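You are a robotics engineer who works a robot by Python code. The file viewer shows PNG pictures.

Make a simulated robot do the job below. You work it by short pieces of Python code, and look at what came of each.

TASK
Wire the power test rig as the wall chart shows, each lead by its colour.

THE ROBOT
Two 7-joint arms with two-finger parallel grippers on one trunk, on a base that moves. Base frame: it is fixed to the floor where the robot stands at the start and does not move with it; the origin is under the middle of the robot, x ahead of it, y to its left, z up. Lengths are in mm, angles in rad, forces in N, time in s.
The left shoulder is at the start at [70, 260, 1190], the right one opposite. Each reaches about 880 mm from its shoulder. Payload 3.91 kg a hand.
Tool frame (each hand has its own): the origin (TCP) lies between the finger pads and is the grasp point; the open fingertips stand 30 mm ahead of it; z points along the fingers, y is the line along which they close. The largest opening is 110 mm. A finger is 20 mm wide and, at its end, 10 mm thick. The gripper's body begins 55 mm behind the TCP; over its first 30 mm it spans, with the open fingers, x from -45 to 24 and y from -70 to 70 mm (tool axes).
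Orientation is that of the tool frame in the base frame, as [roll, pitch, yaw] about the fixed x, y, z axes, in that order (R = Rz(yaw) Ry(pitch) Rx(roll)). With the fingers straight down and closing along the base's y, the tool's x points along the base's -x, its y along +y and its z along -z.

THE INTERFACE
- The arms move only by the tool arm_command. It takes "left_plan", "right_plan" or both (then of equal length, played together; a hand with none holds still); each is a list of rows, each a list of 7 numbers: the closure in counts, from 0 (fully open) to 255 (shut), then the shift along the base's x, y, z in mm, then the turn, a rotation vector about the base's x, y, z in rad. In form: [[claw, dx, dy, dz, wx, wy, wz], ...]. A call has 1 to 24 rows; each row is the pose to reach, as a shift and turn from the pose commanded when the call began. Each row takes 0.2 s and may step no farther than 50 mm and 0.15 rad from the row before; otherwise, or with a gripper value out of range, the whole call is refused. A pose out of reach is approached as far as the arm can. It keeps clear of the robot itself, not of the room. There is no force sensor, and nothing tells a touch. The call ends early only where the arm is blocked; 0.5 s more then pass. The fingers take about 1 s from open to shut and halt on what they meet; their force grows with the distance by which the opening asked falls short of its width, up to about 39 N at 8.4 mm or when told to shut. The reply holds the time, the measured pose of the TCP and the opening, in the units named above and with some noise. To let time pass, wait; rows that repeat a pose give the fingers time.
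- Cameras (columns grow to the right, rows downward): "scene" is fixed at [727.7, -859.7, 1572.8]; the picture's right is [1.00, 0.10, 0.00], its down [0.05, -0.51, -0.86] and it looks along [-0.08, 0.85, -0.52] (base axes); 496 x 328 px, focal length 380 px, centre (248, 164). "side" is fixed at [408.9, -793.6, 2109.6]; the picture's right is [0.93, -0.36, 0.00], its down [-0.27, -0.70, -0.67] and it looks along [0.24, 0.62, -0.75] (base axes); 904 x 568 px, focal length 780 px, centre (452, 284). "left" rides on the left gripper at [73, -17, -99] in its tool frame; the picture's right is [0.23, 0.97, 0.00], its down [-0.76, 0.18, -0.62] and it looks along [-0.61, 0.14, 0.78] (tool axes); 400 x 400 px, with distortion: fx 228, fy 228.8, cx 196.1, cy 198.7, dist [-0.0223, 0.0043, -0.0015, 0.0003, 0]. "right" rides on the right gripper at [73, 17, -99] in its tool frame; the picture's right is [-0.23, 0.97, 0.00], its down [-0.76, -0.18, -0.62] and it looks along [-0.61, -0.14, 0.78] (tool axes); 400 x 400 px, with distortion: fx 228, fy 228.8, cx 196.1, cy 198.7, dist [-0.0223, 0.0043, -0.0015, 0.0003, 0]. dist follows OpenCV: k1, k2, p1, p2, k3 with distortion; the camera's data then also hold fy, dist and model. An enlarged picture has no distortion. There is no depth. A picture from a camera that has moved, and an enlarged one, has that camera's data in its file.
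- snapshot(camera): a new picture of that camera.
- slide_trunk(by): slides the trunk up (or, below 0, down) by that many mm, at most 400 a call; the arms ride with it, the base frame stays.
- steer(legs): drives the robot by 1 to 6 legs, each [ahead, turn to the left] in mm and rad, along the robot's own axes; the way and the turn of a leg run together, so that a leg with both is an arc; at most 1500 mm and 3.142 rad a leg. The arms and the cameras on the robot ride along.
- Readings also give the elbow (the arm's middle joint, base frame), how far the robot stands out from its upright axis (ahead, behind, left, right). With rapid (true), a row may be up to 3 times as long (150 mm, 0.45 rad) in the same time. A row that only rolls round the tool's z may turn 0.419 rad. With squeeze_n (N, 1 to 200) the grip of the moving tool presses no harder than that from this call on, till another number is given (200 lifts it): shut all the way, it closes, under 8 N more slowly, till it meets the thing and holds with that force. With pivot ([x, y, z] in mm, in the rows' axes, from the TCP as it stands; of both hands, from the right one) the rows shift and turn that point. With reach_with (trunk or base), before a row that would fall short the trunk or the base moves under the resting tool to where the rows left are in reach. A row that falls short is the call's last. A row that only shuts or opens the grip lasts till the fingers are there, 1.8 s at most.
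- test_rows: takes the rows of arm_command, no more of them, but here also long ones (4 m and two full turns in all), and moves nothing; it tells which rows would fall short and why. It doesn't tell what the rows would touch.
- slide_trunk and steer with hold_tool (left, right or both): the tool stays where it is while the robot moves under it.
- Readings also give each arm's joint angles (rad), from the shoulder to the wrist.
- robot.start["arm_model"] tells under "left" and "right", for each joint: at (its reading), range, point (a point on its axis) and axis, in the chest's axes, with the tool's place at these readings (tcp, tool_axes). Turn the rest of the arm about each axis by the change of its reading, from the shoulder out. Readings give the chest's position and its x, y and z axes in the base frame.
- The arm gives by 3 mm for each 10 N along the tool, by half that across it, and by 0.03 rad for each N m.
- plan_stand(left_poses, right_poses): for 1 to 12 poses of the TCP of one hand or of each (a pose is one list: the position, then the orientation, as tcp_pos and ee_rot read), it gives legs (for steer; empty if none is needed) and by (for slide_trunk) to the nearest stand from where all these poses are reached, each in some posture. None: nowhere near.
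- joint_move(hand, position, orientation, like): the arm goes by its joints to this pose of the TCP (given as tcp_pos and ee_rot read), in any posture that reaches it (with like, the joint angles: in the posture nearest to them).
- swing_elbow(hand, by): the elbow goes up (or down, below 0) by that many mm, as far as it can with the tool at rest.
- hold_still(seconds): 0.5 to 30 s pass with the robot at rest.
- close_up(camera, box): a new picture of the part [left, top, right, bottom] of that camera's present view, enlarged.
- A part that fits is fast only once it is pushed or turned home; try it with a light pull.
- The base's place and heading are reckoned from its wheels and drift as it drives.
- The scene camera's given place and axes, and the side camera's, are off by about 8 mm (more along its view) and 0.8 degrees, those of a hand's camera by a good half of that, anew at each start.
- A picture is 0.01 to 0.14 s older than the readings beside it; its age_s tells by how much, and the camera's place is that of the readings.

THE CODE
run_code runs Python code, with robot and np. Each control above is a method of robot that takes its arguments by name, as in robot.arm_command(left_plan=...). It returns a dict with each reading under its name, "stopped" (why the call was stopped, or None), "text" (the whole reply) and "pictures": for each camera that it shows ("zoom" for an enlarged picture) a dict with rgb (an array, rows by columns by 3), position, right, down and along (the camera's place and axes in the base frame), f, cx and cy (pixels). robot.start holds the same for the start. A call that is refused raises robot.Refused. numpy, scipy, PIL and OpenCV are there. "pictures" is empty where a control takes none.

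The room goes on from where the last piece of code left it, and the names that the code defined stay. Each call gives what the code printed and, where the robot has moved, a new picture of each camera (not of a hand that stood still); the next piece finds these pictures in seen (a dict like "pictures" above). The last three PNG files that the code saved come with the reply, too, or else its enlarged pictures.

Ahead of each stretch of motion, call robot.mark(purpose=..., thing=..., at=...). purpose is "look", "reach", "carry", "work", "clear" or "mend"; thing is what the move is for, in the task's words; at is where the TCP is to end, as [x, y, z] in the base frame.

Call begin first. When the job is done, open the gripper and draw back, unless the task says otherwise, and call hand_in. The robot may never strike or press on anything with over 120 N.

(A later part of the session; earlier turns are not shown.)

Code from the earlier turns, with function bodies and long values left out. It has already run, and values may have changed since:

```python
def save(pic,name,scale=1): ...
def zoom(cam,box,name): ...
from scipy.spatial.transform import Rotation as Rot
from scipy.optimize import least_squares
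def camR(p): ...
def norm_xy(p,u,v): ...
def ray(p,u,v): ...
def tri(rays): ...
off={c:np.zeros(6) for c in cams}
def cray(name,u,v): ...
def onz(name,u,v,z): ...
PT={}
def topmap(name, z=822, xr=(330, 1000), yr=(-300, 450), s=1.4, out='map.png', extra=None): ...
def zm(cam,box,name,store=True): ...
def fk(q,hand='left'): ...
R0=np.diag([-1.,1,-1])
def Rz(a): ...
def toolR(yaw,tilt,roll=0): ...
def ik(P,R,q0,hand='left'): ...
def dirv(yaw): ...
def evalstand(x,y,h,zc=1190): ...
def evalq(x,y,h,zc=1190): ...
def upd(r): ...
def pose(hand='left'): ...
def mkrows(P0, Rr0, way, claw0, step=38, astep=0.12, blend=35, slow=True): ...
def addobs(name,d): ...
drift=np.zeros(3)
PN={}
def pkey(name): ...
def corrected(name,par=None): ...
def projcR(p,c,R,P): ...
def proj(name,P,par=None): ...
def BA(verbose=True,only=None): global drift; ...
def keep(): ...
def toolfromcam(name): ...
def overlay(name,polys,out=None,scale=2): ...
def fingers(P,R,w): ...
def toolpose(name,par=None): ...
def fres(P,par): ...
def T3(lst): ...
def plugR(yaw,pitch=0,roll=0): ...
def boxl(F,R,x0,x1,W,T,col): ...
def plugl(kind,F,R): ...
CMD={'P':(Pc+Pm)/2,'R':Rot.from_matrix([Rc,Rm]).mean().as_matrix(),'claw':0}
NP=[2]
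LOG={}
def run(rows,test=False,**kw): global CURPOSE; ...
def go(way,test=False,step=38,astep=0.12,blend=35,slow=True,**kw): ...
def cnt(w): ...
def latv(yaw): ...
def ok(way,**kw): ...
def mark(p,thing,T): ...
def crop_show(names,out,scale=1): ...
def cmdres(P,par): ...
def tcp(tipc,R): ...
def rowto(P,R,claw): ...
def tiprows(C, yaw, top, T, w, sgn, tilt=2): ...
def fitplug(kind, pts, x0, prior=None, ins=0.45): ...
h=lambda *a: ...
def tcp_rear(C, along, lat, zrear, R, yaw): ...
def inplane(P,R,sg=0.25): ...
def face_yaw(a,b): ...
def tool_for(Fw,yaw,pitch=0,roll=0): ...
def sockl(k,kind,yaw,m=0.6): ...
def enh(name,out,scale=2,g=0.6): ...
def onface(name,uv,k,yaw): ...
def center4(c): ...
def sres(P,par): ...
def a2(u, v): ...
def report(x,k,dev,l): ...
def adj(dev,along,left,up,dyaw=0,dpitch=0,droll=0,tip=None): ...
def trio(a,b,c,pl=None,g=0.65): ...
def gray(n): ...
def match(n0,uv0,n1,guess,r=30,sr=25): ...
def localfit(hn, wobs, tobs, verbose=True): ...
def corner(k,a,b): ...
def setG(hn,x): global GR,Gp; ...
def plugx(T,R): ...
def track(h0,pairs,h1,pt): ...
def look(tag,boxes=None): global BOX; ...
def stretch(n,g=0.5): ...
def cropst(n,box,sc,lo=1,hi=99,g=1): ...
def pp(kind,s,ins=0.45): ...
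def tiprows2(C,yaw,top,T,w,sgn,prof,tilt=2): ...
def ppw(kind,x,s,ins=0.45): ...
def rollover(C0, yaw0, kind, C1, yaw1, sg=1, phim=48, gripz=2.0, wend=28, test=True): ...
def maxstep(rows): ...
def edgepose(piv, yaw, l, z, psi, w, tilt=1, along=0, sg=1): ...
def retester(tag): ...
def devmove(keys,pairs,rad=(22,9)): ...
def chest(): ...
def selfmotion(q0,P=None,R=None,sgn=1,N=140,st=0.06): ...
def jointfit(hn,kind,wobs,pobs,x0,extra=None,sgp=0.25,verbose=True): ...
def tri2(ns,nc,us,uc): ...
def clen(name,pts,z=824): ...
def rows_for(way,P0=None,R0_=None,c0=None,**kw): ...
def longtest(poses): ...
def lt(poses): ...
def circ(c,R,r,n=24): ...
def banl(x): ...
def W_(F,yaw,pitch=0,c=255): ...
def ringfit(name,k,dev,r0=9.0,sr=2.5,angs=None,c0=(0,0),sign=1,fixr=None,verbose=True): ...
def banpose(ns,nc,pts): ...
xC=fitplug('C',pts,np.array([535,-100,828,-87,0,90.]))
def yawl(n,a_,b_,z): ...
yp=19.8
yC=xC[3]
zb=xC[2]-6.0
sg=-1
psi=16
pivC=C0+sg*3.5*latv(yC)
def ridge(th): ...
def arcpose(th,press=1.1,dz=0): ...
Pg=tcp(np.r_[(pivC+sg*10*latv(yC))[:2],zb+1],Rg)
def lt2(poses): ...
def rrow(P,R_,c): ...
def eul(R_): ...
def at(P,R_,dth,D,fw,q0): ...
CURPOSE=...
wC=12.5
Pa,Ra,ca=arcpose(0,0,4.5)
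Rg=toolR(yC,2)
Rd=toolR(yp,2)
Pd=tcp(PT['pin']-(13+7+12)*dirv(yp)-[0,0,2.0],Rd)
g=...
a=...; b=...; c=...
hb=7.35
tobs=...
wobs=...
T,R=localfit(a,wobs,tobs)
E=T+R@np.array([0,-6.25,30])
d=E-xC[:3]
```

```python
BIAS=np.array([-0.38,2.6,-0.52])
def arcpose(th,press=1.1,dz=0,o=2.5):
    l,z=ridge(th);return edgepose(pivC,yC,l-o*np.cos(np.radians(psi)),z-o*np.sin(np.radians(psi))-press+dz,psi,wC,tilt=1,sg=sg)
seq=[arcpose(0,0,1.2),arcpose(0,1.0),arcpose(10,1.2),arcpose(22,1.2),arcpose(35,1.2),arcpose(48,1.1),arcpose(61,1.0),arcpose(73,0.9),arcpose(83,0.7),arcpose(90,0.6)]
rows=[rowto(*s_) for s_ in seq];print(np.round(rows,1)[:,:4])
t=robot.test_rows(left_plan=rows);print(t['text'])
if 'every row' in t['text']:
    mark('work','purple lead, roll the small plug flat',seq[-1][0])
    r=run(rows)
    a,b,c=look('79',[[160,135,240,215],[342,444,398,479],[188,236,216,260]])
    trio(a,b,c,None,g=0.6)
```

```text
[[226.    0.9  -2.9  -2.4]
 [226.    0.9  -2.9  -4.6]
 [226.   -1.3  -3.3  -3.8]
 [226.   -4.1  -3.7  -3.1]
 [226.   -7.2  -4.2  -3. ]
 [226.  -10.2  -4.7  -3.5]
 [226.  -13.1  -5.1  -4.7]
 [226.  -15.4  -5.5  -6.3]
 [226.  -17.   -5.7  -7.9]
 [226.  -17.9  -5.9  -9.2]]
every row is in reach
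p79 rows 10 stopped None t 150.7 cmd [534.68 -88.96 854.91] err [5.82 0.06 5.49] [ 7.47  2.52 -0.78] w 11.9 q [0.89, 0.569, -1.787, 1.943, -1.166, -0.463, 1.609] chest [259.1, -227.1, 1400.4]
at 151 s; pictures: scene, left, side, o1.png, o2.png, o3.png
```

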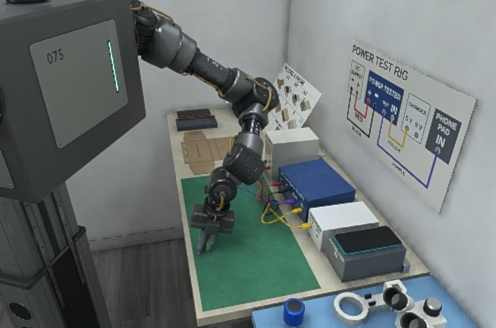

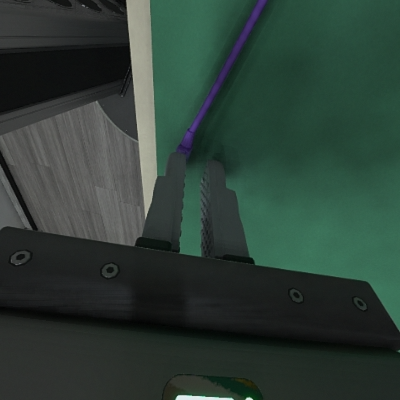

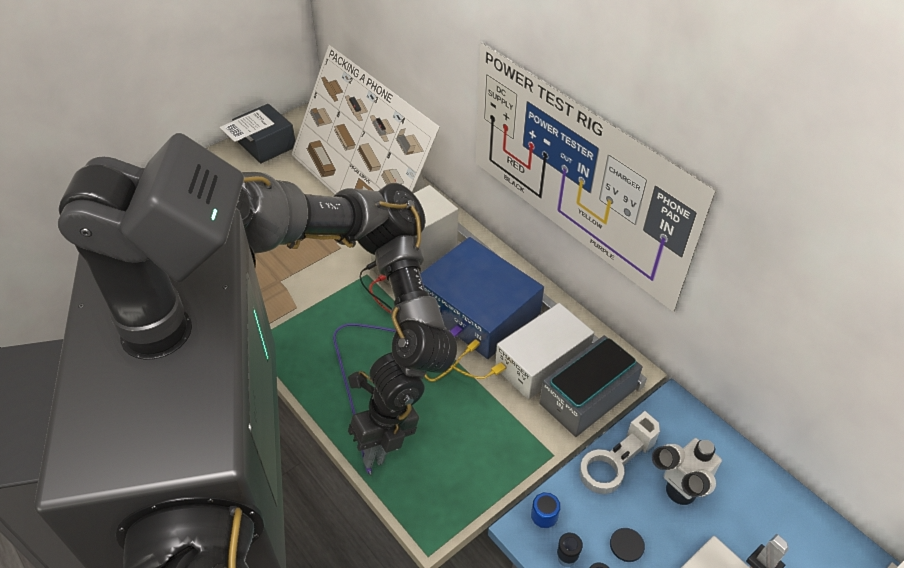

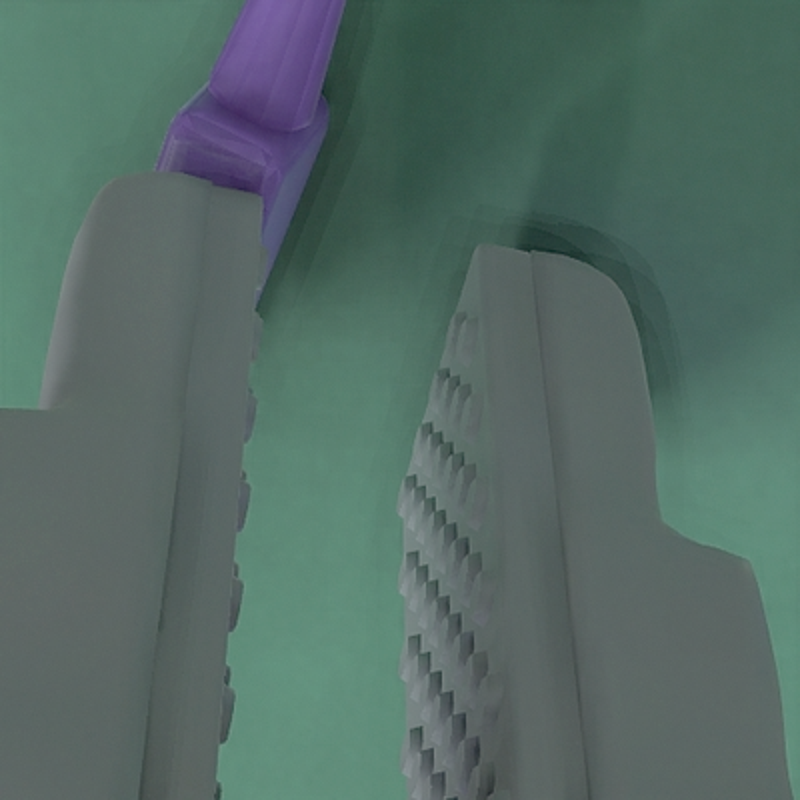

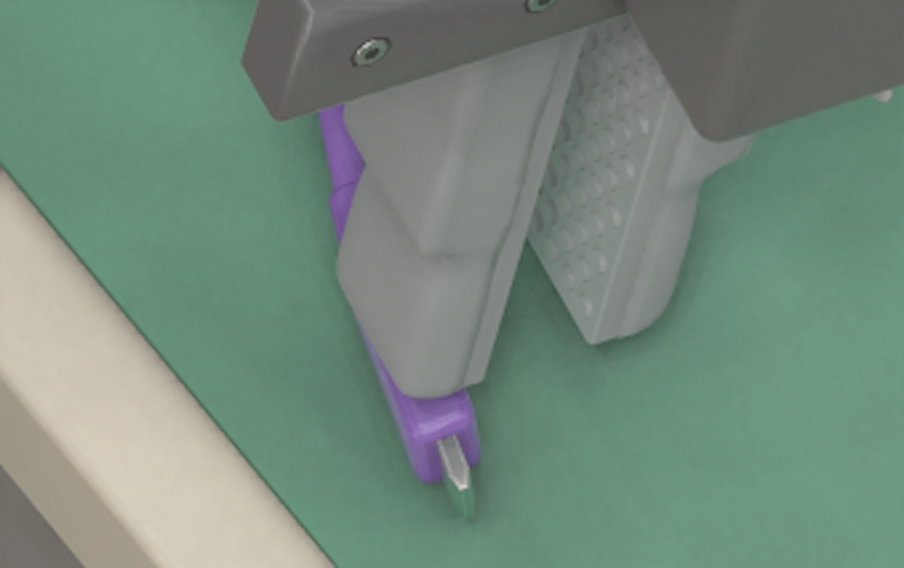

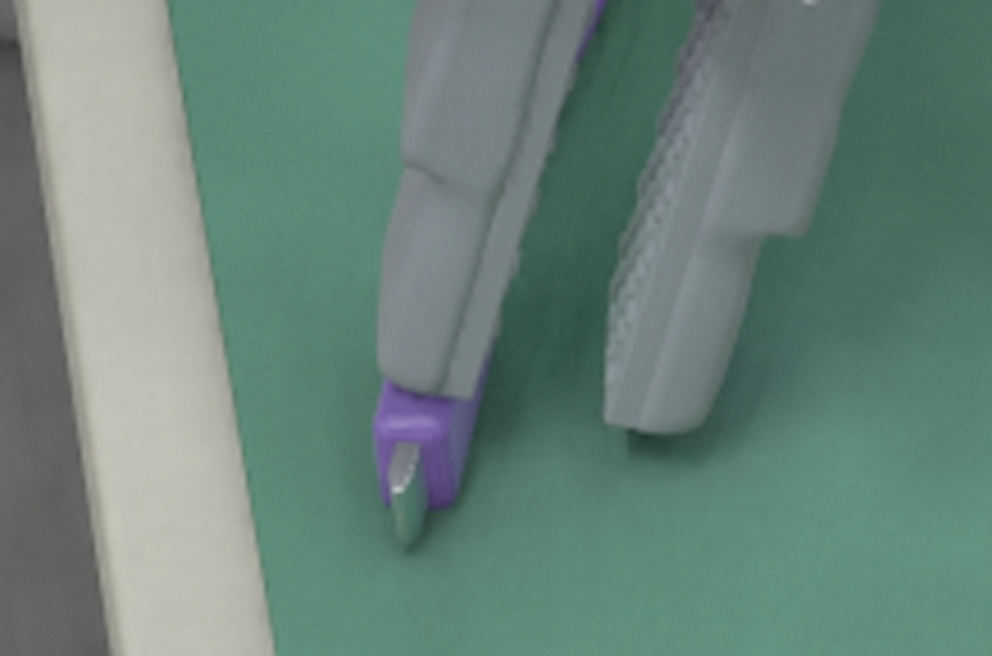

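```python
pts=[('s79_g',[0,4.15,0],np.array([447,439]),2),('s79_g',[7.1,3.2,0],np.array([463,486]),2),('s79_g',[7.1,-3.2,0],np.array([468,517]),3),('s79_g',(0,1,1),np.array([414,434]),3),('s79_g',(0,1,-1),np.array([474,412]),3),('s79_g',(0,-1,1),np.array([421,481]),3),('s79_g',(0,-1,-1),np.array([478,460]),3),('s79_g',[-35,0,0],np.array([350,196]),5),
('c79_g',[0,4.15,0],h(406,444),1.5),('c79_g',[7.1,3.2,0],h(400,491),1.5),('c79_g',[7.1,-3.2,0],h(408,548),1.5),('c79_g',(0,1,1),h(377,427),2),('c79_g',(0,1,-1),h(444,424),2),('c79_g',(0,-1,1),h(386,503),2),('c79_g',(0,-1,-1),h(452,503),2)]
x2=fitplug('C',pts,xC.copy())
hb=7.25
tobs=[('s79_g',np.array([-10,-hb,30]),np.array([484,380]),2.5),('c79_g',np.array([-10,-hb,30]),h(473,399),1.5),('s79_g',np.array([-10,hb,30]),np.array([590,343]),2.5),('c79_g',np.array([-10,hb,30]),h(605,422),1.5)]
def localfit2(hn,wobs,tobs,s0=3.0):
    k=pkey(hn)
    def res(x):
        par=(off,drift,{**PN,k:x});T,R=toolpose(hn,par);r=list(x/[s0,s0,s0,.001,.001,.001])
        for n,X,uv,sg_ in wobs: r+=list((proj(n,X,par)-uv)/sg_)
        for n,X,uv,sg_ in tobs: r+=list((proj(n,T+R@X,par)-uv)/sg_)
        return np.array(r)
    s=least_squares(res,np.zeros(6),x_scale=[1,1,1,.001,.001,.001]);PN[k]=s.x;T,R=toolpose(hn);print('local',s.x[:3],'res',s.fun[6:].round(1),'bias',T-CMD['P']);return T,R
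T,R=localfit2(a,[],tobs)
E=T+R@np.array([0,-6.15,30]);d=E-x2[:3];print('edge along %.1f left %.1f z %.1f'%(d@dirv(x2[3]),d@latv(x2[3]),E[2]-zb))
trio(a,b,c,plugl('C',x2[:3],plugR(*x2[3:]))+fingers(T,R,2*hb),g=0.6)
```

```text
C [ 521.28 -101.93  827.3   -87.61   -0.14   90.83] sd [0.09 0.26 0.36 0.72 0.96 1.07] res [-1.7 -2.1  0.8  2.9  0.5  0.7  0.5  0.3 -2.3  1.3  1.   0.4 -0.9  1.  -0.3 -0.1  2.4 -2.2  0.5  1.2 -0.5 -2.2  1.5 -1.  -0.3  0.3  1.4  0.2 -0.3
  0.8]
local [-0.02  1.26  0.94] res [-2.1  0.6 -0.7 -0.7  1.2  0.7  2.1 -0.2] bias [5.32 3.04 6.03]
edge along -13.3 left 5.3 z 12.2
at 151 s; pictures: o1.png, o2.png, o3.png
```

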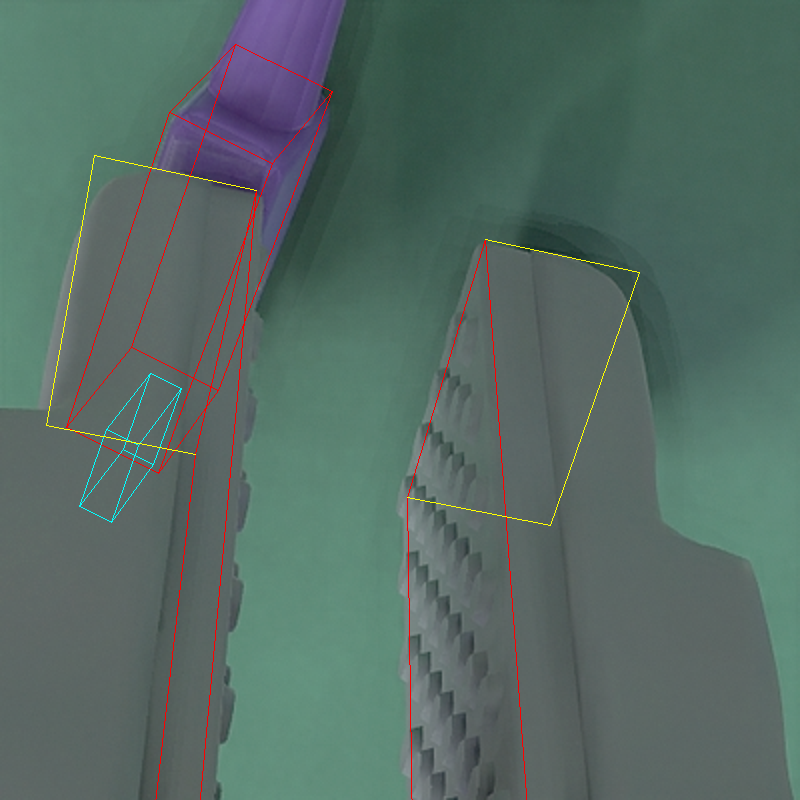

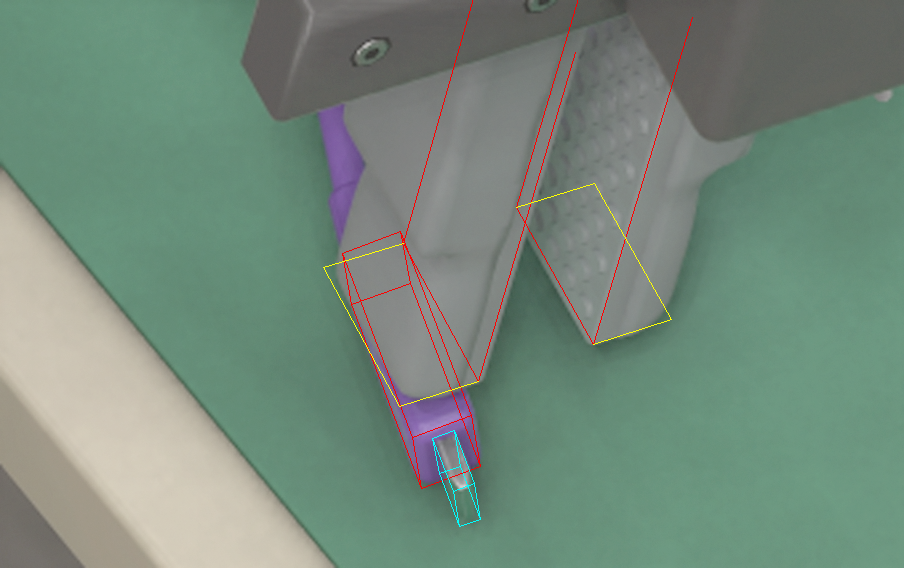

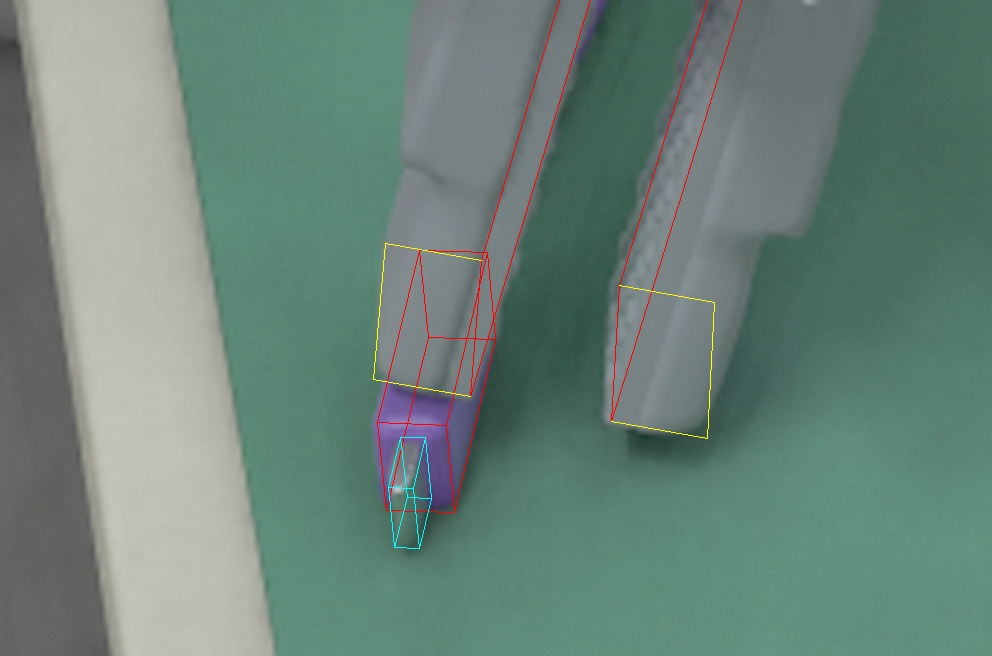

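```python
wC=15.0;yC=x2[3]+1.0
def setplug(x,yaw=None):
    global pivC,yC
    yC=x[3] if yaw is None else yaw
    pivC=x[:3]-13*dirv(x[3])+sg*3.5*latv(x[3])
setplug(x2,x2[3]+1)
def arc2(th,press=0.8,dz=0,e=2.2,w=None):
    t=np.radians(th);l=-e*np.cos(t)+12*np.sin(t);z=e*np.sin(t)+12*np.cos(t)+0.6
    return edgepose(pivC,yC,l,z-press+dz,psi,wC if w is None else w,tilt=1,sg=sg)
Pu=T-BIAS
Pa,Ra,ca=arc2(0,0,2.8)
rows=[rowto(Pu+[0,0,0.3],CMD['R'],226),rowto(Pu+[0,0,3.2],CMD['R'],226),rowto(Pa,Ra,ca)];print(np.round(rows,2))
mark('mend','purple lead, small plug slid instead of rolling',Pa)
r=run(rows)
a,b,c=look('80',[[160,125,240,205],[342,444,398,479],[188,236,216,260]])
trio(a,b,c,None,g=0.6)
```

```text
[[226.     5.7    0.44   6.85   0.     0.     0.  ]
 [226.     5.7    0.44   9.75   0.     0.     0.  ]
 [220.     0.55  -1.16   9.34   0.     0.    -0.1 ]]
p80 rows 3 stopped None t 152.1 cmd [535.23 -90.12 864.25] err [ 2.17  1.32 -0.15] [ 1.44  5.4  -0.92] w 17.5 q [0.904, 0.552, -1.798, 1.951, -1.196, -0.452, 1.557] chest [258.7, -226.6, 1400.2]
at 152 s; pictures: scene, left, side, o1.png, o2.png, o3.png
```

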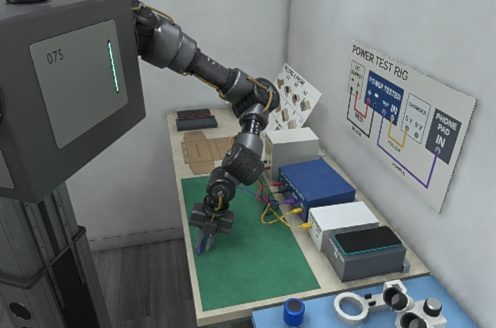

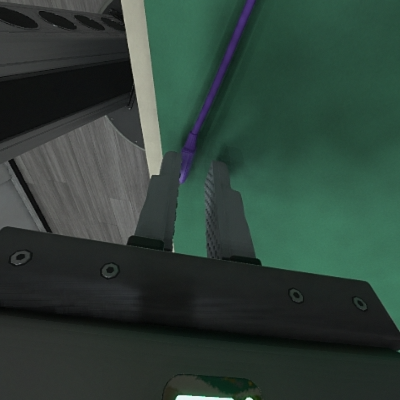

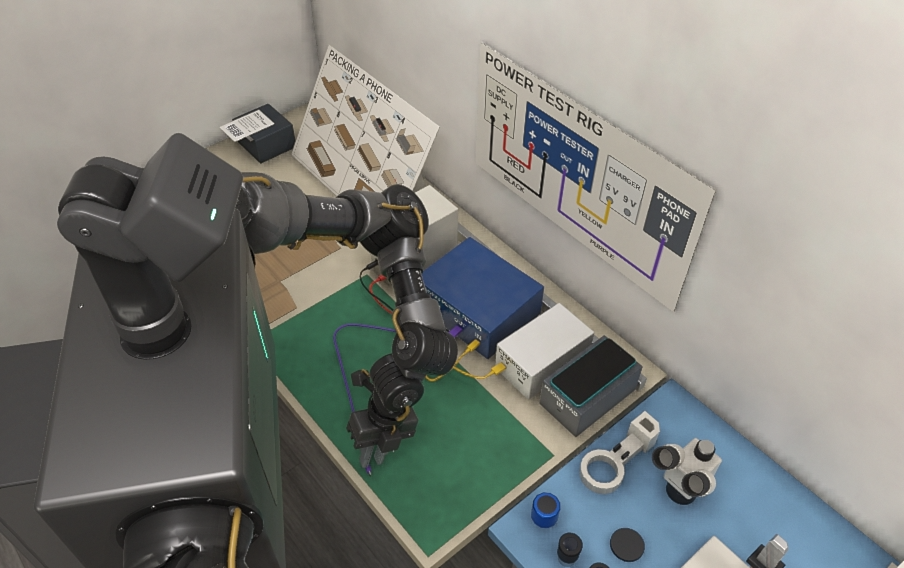

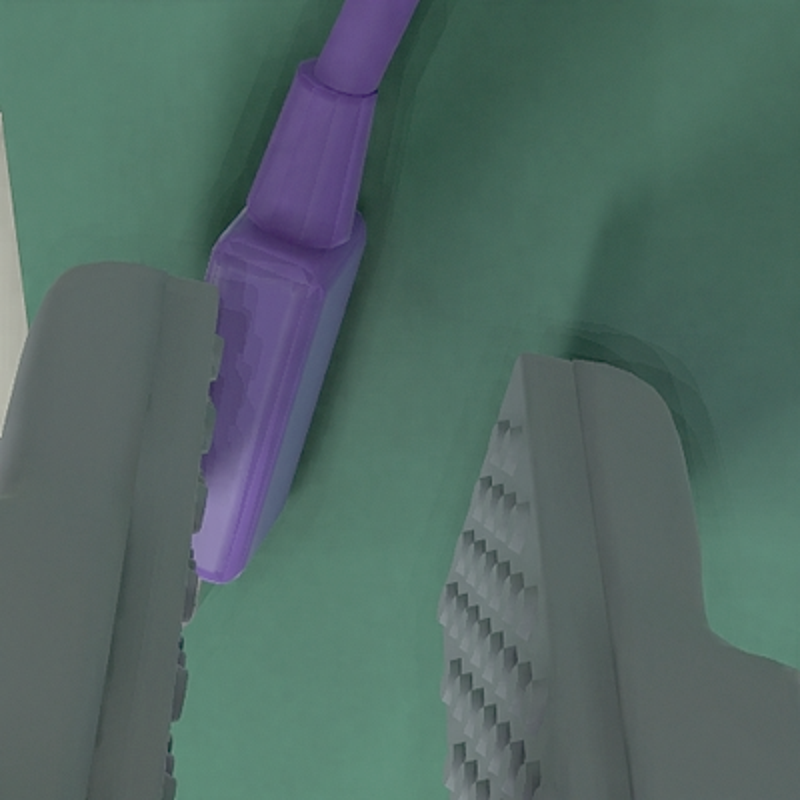

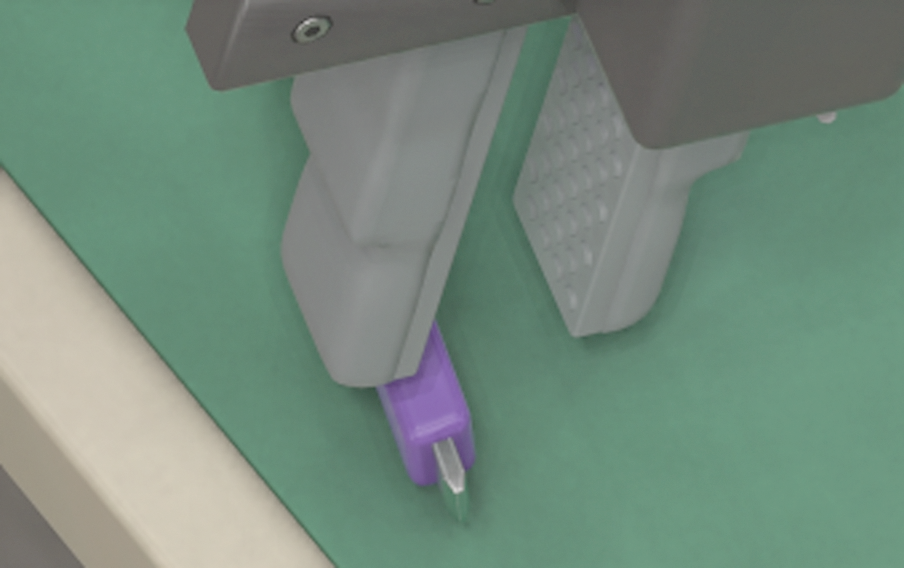

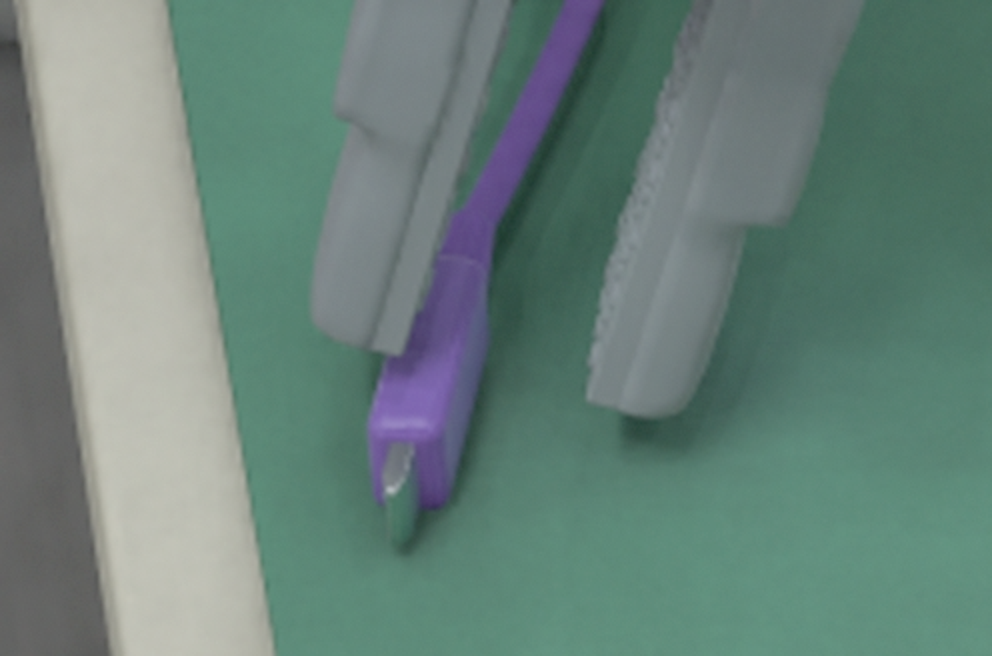

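```python
r=upd(robot.snapshot(camera='left'));print(r['t'],r['left_gripper_width'],r['left_tcp_pos'])
NP[0]+=1;CURPOSE='p%d'%NP[0];keep();LOG[CURPOSE]=(CMD['P'].copy(),CMD['R'].copy())
a,b,c=look('81')
trio(a,b,c,None,g=0.6)
```

```text
Traceback (most recent call last):
  File "code169", line 2, in <module>
    r=upd(robot.snapshot(camera='left'));print(r['t'],r['left_gripper_width'],r['left_tcp_pos'])
                                               ~^^^^^
KeyError: 't'
at 152 s; pictures: none, as the robot has not moved
```

```python
print(r.keys(),r['text'][:300])
a,b,c=look('81')
print(match('l80_b',h(525,365),'l81_b',h(525,365),r=20,sr=20)[0]*2-[525,365])
trio(a,b,c,None,g=0.6)
```

```text
dict_keys(['stopped', 'text', 'taken', 'pictures']) taken
[-0.    0.04]
at 152 s; pictures: o1.png, o2.png, o3.png
```

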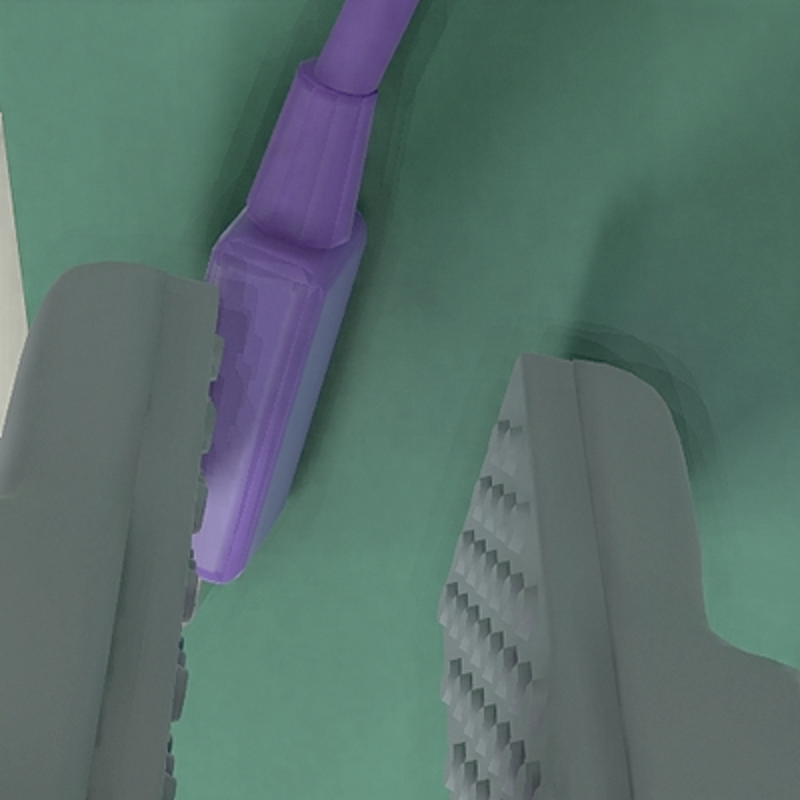

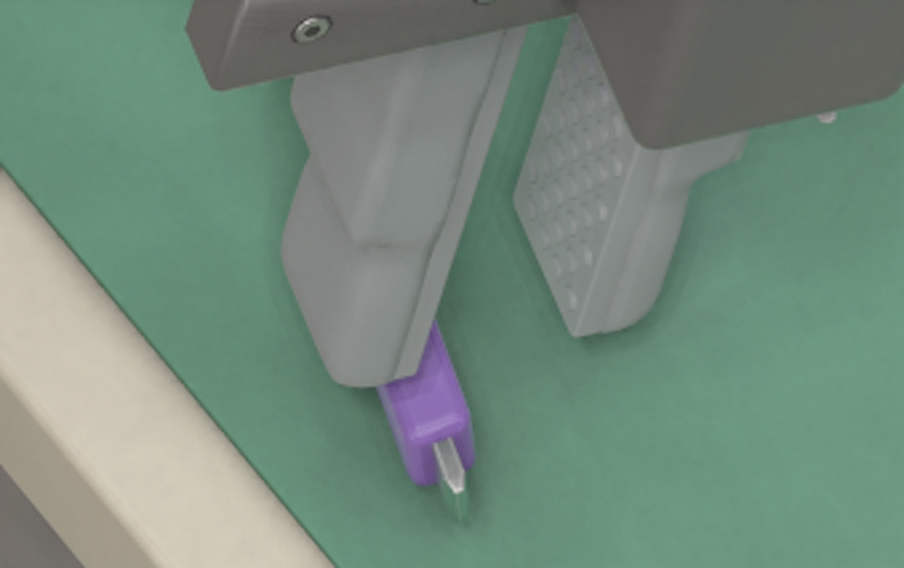

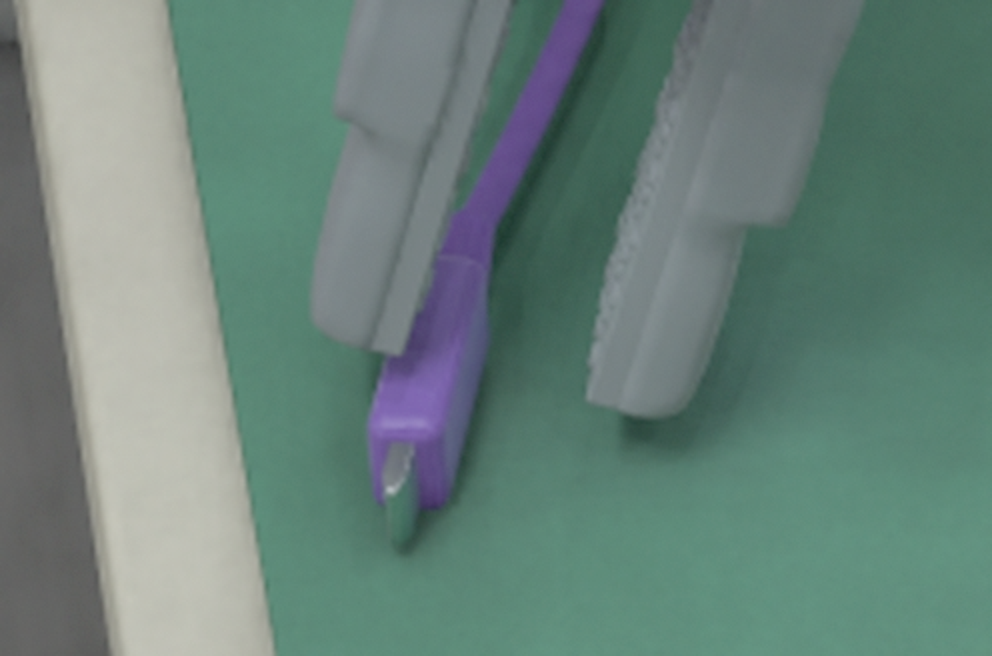

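```python
pts=[('s81_g',[0,4.15,0],np.array([442,441]),2),('s81_g',[7.1,3.2,0],np.array([458,489]),2),('s81_g',[7.1,-3.2,0],np.array([463,519]),3),('s81_g',(0,1,1),np.array([411,437]),3),('s81_g',(0,1,-1),np.array([468,418]),3),('s81_g',(0,-1,1),np.array([417,483]),3),('s81_g',(0,-1,-1),np.array([472,463]),3),
('c81_g',[0,4.15,0],h(401,445),1.5),('c81_g',[7.1,3.2,0],h(393,492),1.5),('c81_g',[7.1,-3.2,0],h(401,548),1.5),('c81_g',(0,1,1),h(372,430),2),('c81_g',(0,1,-1),h(438,430),2),('c81_g',(0,-1,1),h(379,503),2),('c81_g',(0,-1,-1),h(444,504),2),('c81_g',(-1,1,-1),h(484,262),2),('c81_g',[-35,0,0],h(475,222),2)]
x3=fitplug('C',pts,x2.copy())
hb=9.9
tobs=[(b,np.array([-10,-hb,30]),np.array([416,375]),2.5),(c,np.array([-10,-hb,30]),h(403,355),1.5),(b,np.array([-10,hb,30]),np.array([576,336]),2.5),(c,np.array([-10,hb,30]),h(587,399),1.5)]
wobs=[(a,ppw('C',x3,(-1,1,1)),h(214,250),4),(a,ppw('C',x3,(-1,1,-1)),h(322,287),4),(a,ppw('C',x3,(-1,-1,-1)),h(364,222),4),(a,ppw('C',x3,(0,1,-1)),h(236,578),4),(a,ppw('C',x3,[-35,0,0]),h(340,72),4)]
T,R=localfit2(a,wobs,tobs)
E=T+R@np.array([0,-7.55,30]);d=E-x3[:3];print('edge(15.1) along %.1f left %.1f z %.1f'%(d@dirv(x3[3]),d@latv(x3[3]),E[2]-zb),Rot.from_matrix(R@R0.T).as_euler('ZXY',degrees=True))
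trio(a,b,c,plugl('C',x3[:3],plugR(*x3[3:]))+fingers(T,R,2*hb),g=0.6)
```

```text
C [ 520.69 -101.94  827.11  -88.72   -1.09   90.06] sd [0.09 0.26 0.34 0.51 0.66 1.05] res [-1.3 -1.7  0.5  3.3 -0.   1.1  0.1  0.1 -1.6  0.5  0.4  0.2 -0.7  0.9  2.3 -2.   0.7  1.6 -0.6 -1.7  1.5 -1.5 -0.1 -0.6  1.6  0.1  0.2  0.8 -0.5
 -0.8 -0.   0.8]
local [0.22 1.37 0.1 ] res [ 1.1 -0.6 -1.2 -0.7 -0.  -1.3 -1.1  0.1 -0.5  1.1 -1.5 -0.3 -0.5 -0.7 -0.4  0.8  1.5  0.5] bias [ 1.44  4.32 -0.03]
edge(15.1) along -14.7 left 0.7 z 16.0 [-86.66 -16.28  -0.9 ]
at 152 s; pictures: o1.png, o2.png, o3.png
```

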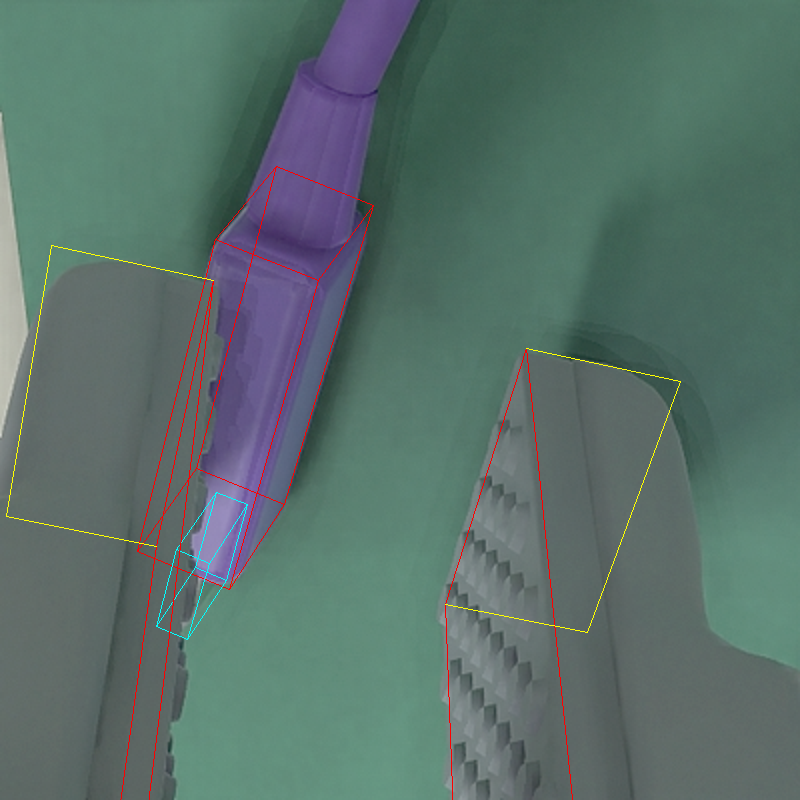

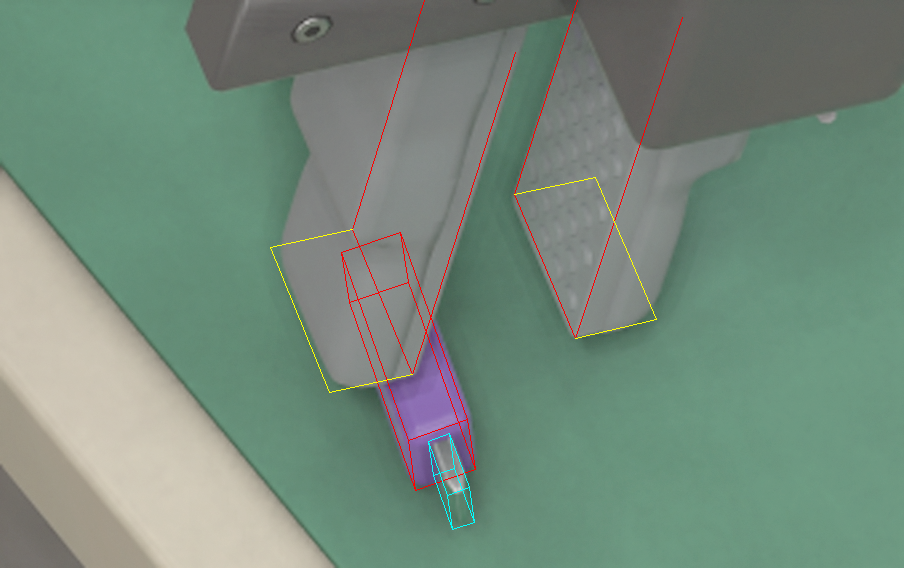

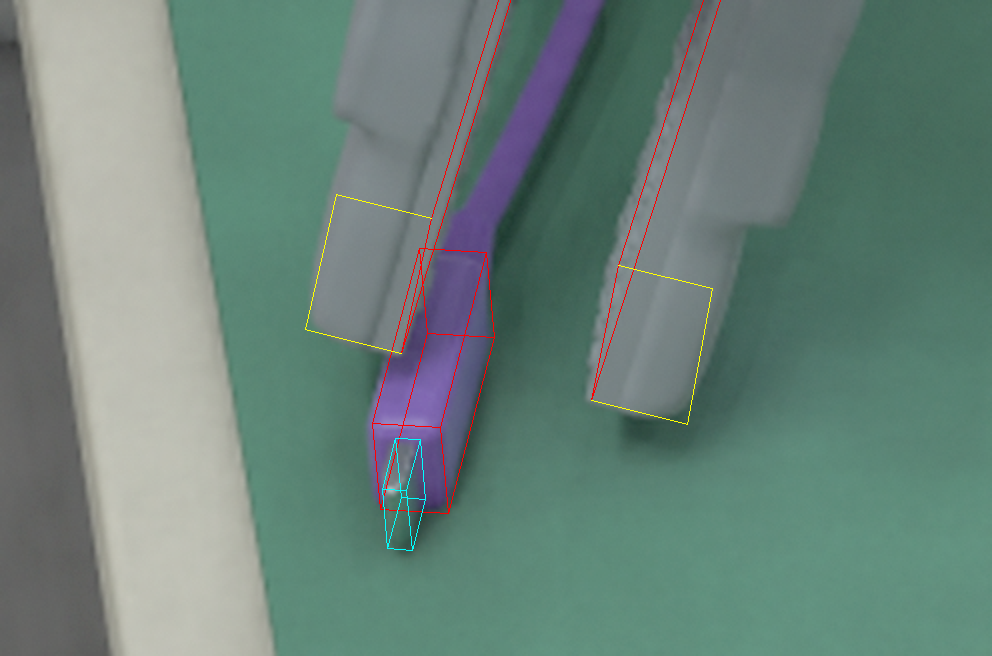

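```python
BIAS=np.array([1.44,4.32,-0.03]);setplug(x3);wC=15.1
EE=2.6
Pa,Ra,ca=arc2(0,0,1.4,EE);print(ca,Pa-CMD['P'])
mark('mend','purple lead, roll the small plug flat',Pa)
r=run([rowto(Pa,Ra,220),rowto(Pa,Ra,220)])
a,b,c=look('82')
trio(a,b,c,None,g=0.6)
```

```text
220 [-1.67 -2.3  -1.9 ]
p81 rows 2 stopped None t 152.7 cmd [533.57 -92.42 862.35] err [2.33 1.92 1.45] [ 3.58  7.4  -2.13] w 15.0 q [0.904, 0.536, -1.805, 1.943, -1.203, -0.452, 1.534] chest [258.7, -227.1, 1400.2]
at 153 s; pictures: scene, left, side, o1.png, o2.png, o3.png
```

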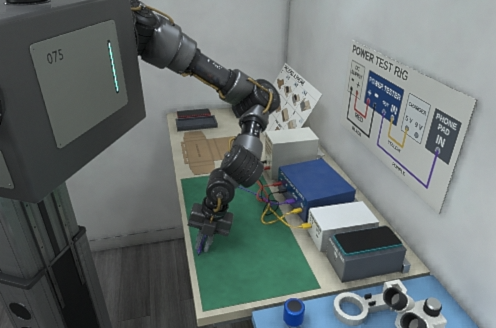

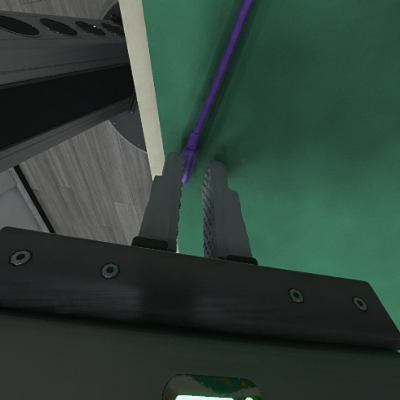

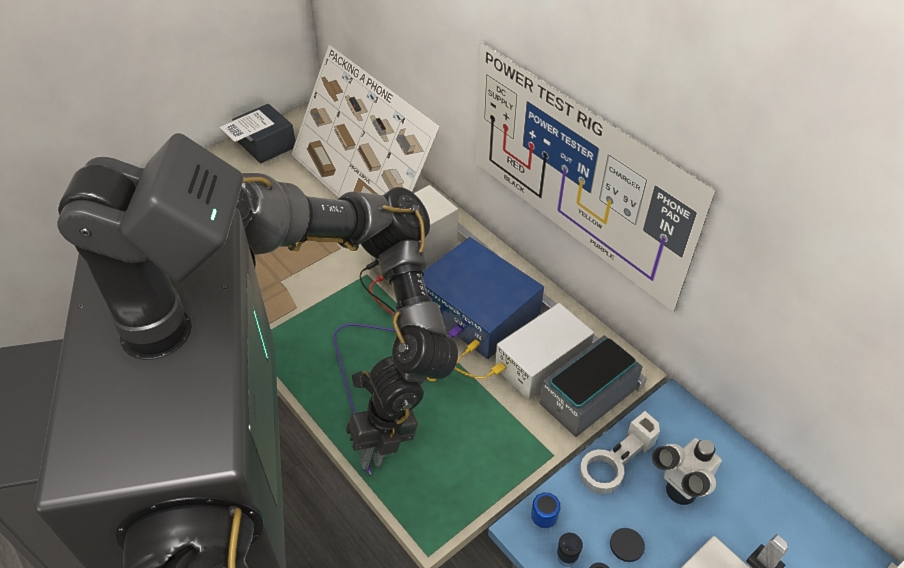

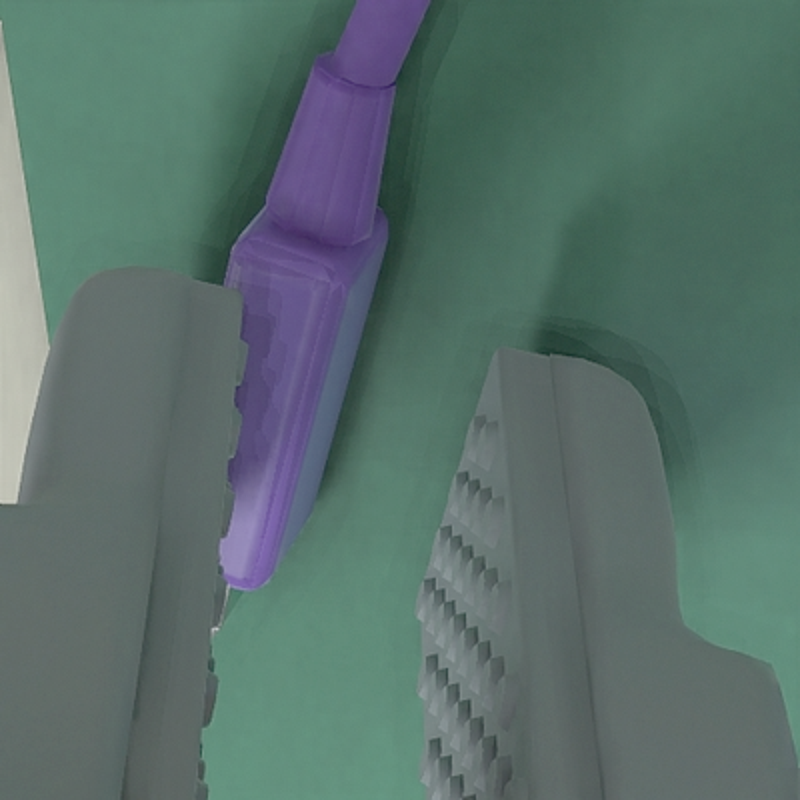

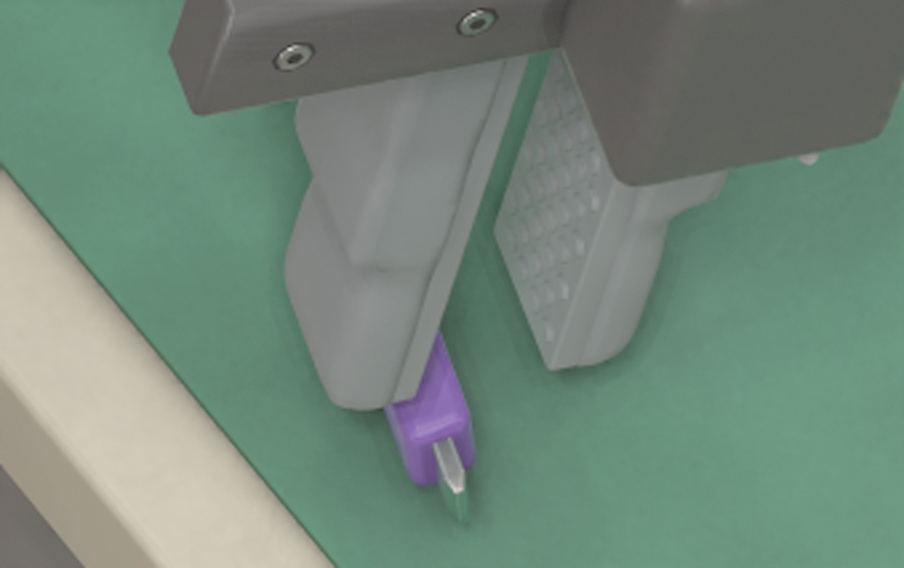

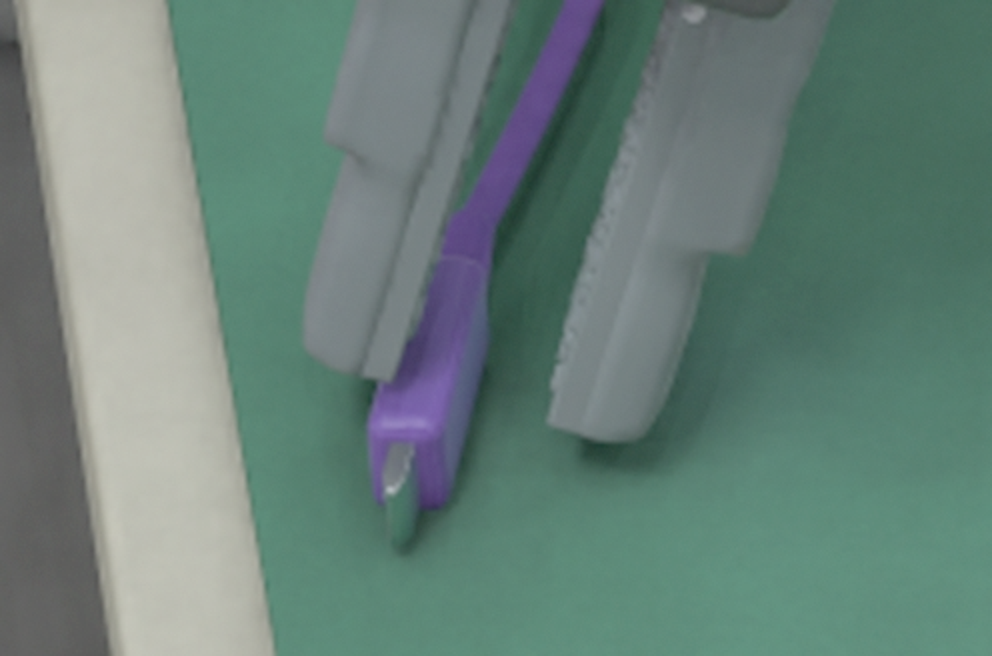

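```python
hb=8.6
tobs=[(b,np.array([-10,-hb,30]),np.array([414,399]),2.5),(c,np.array([-10,-hb,30]),h(391,381),1.5),(b,np.array([-10,hb,30]),np.array([551,369]),2.5),(c,np.array([-10,hb,30]),h(548,425),1.5)]
wobs=[(a,ppw('C',x3,(-1,1,1)),h(232,250),4),(a,ppw('C',x3,(-1,1,-1)),h(343,285),4),(a,ppw('C',x3,(-1,-1,-1)),h(386,218),4),(a,ppw('C',x3,(0,1,-1)),h(268,584),4),(a,ppw('C',x3,[-35,0,0]),h(357,66),4)]
T,R=localfit2(a,wobs,tobs)
E=T+R@np.array([0,-7.55,30]);d=E-x3[:3];print('edge along %.1f left %.1f z %.1f'%(d@dirv(x3[3]),d@latv(x3[3]),E[2]-zb),Rot.from_matrix(R@R0.T).as_euler('ZXY',degrees=True))
BIAS=T-CMD['P']
seq=[arc2(0,0.6,0,EE),arc2(6,1.0,0,EE),arc2(17,1.1,0,EE),arc2(29,1.1,0,EE),arc2(42,1.0,0,EE)]
rows=[rowto(*s_) for s_ in seq];print(np.round(rows,1)[:,:4])
assert abs(d@latv(x3[3])+0.9)<1.2 and abs(E[2]-zb-14)<1.2
r=run(rows)
a,b,c=look('83')
trio(a,b,c,None,g=0.6)
```

```text
local [-1.37  1.54  0.39] res [ 1.3 -0.6 -1.1 -0.8 -0.1 -1.2 -1.4  0.3 -0.6  1.  -2.2 -0.1 -0.6 -0.5  0.3  1.   1.8 -0.1] bias [ 1.21  4.4  -0.02]
edge along -13.2 left -1.3 z 14.1 [-88.67 -16.31  -0.83]
[[220.    0.2  -0.1  -2. ]
 [220.   -1.   -0.1  -2.2]
 [220.   -3.4  -0.2  -2.3]
 [220.   -5.9  -0.2  -2.7]
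 [220.   -8.5  -0.3  -3.7]]
p82 rows 5 stopped None t 154.2 cmd [525.11 -92.69 858.6 ] err [ 1.89  0.59 -0.1 ] [ 3.58  7.4  -2.13] w 15.1 q [0.887, 0.527, -1.81, 1.943, -1.197, -0.473, 1.541] chest [259.0, -227.1, 1400.1]
at 155 s; pictures: scene, left, side, o1.png, o2.png, o3.png
```

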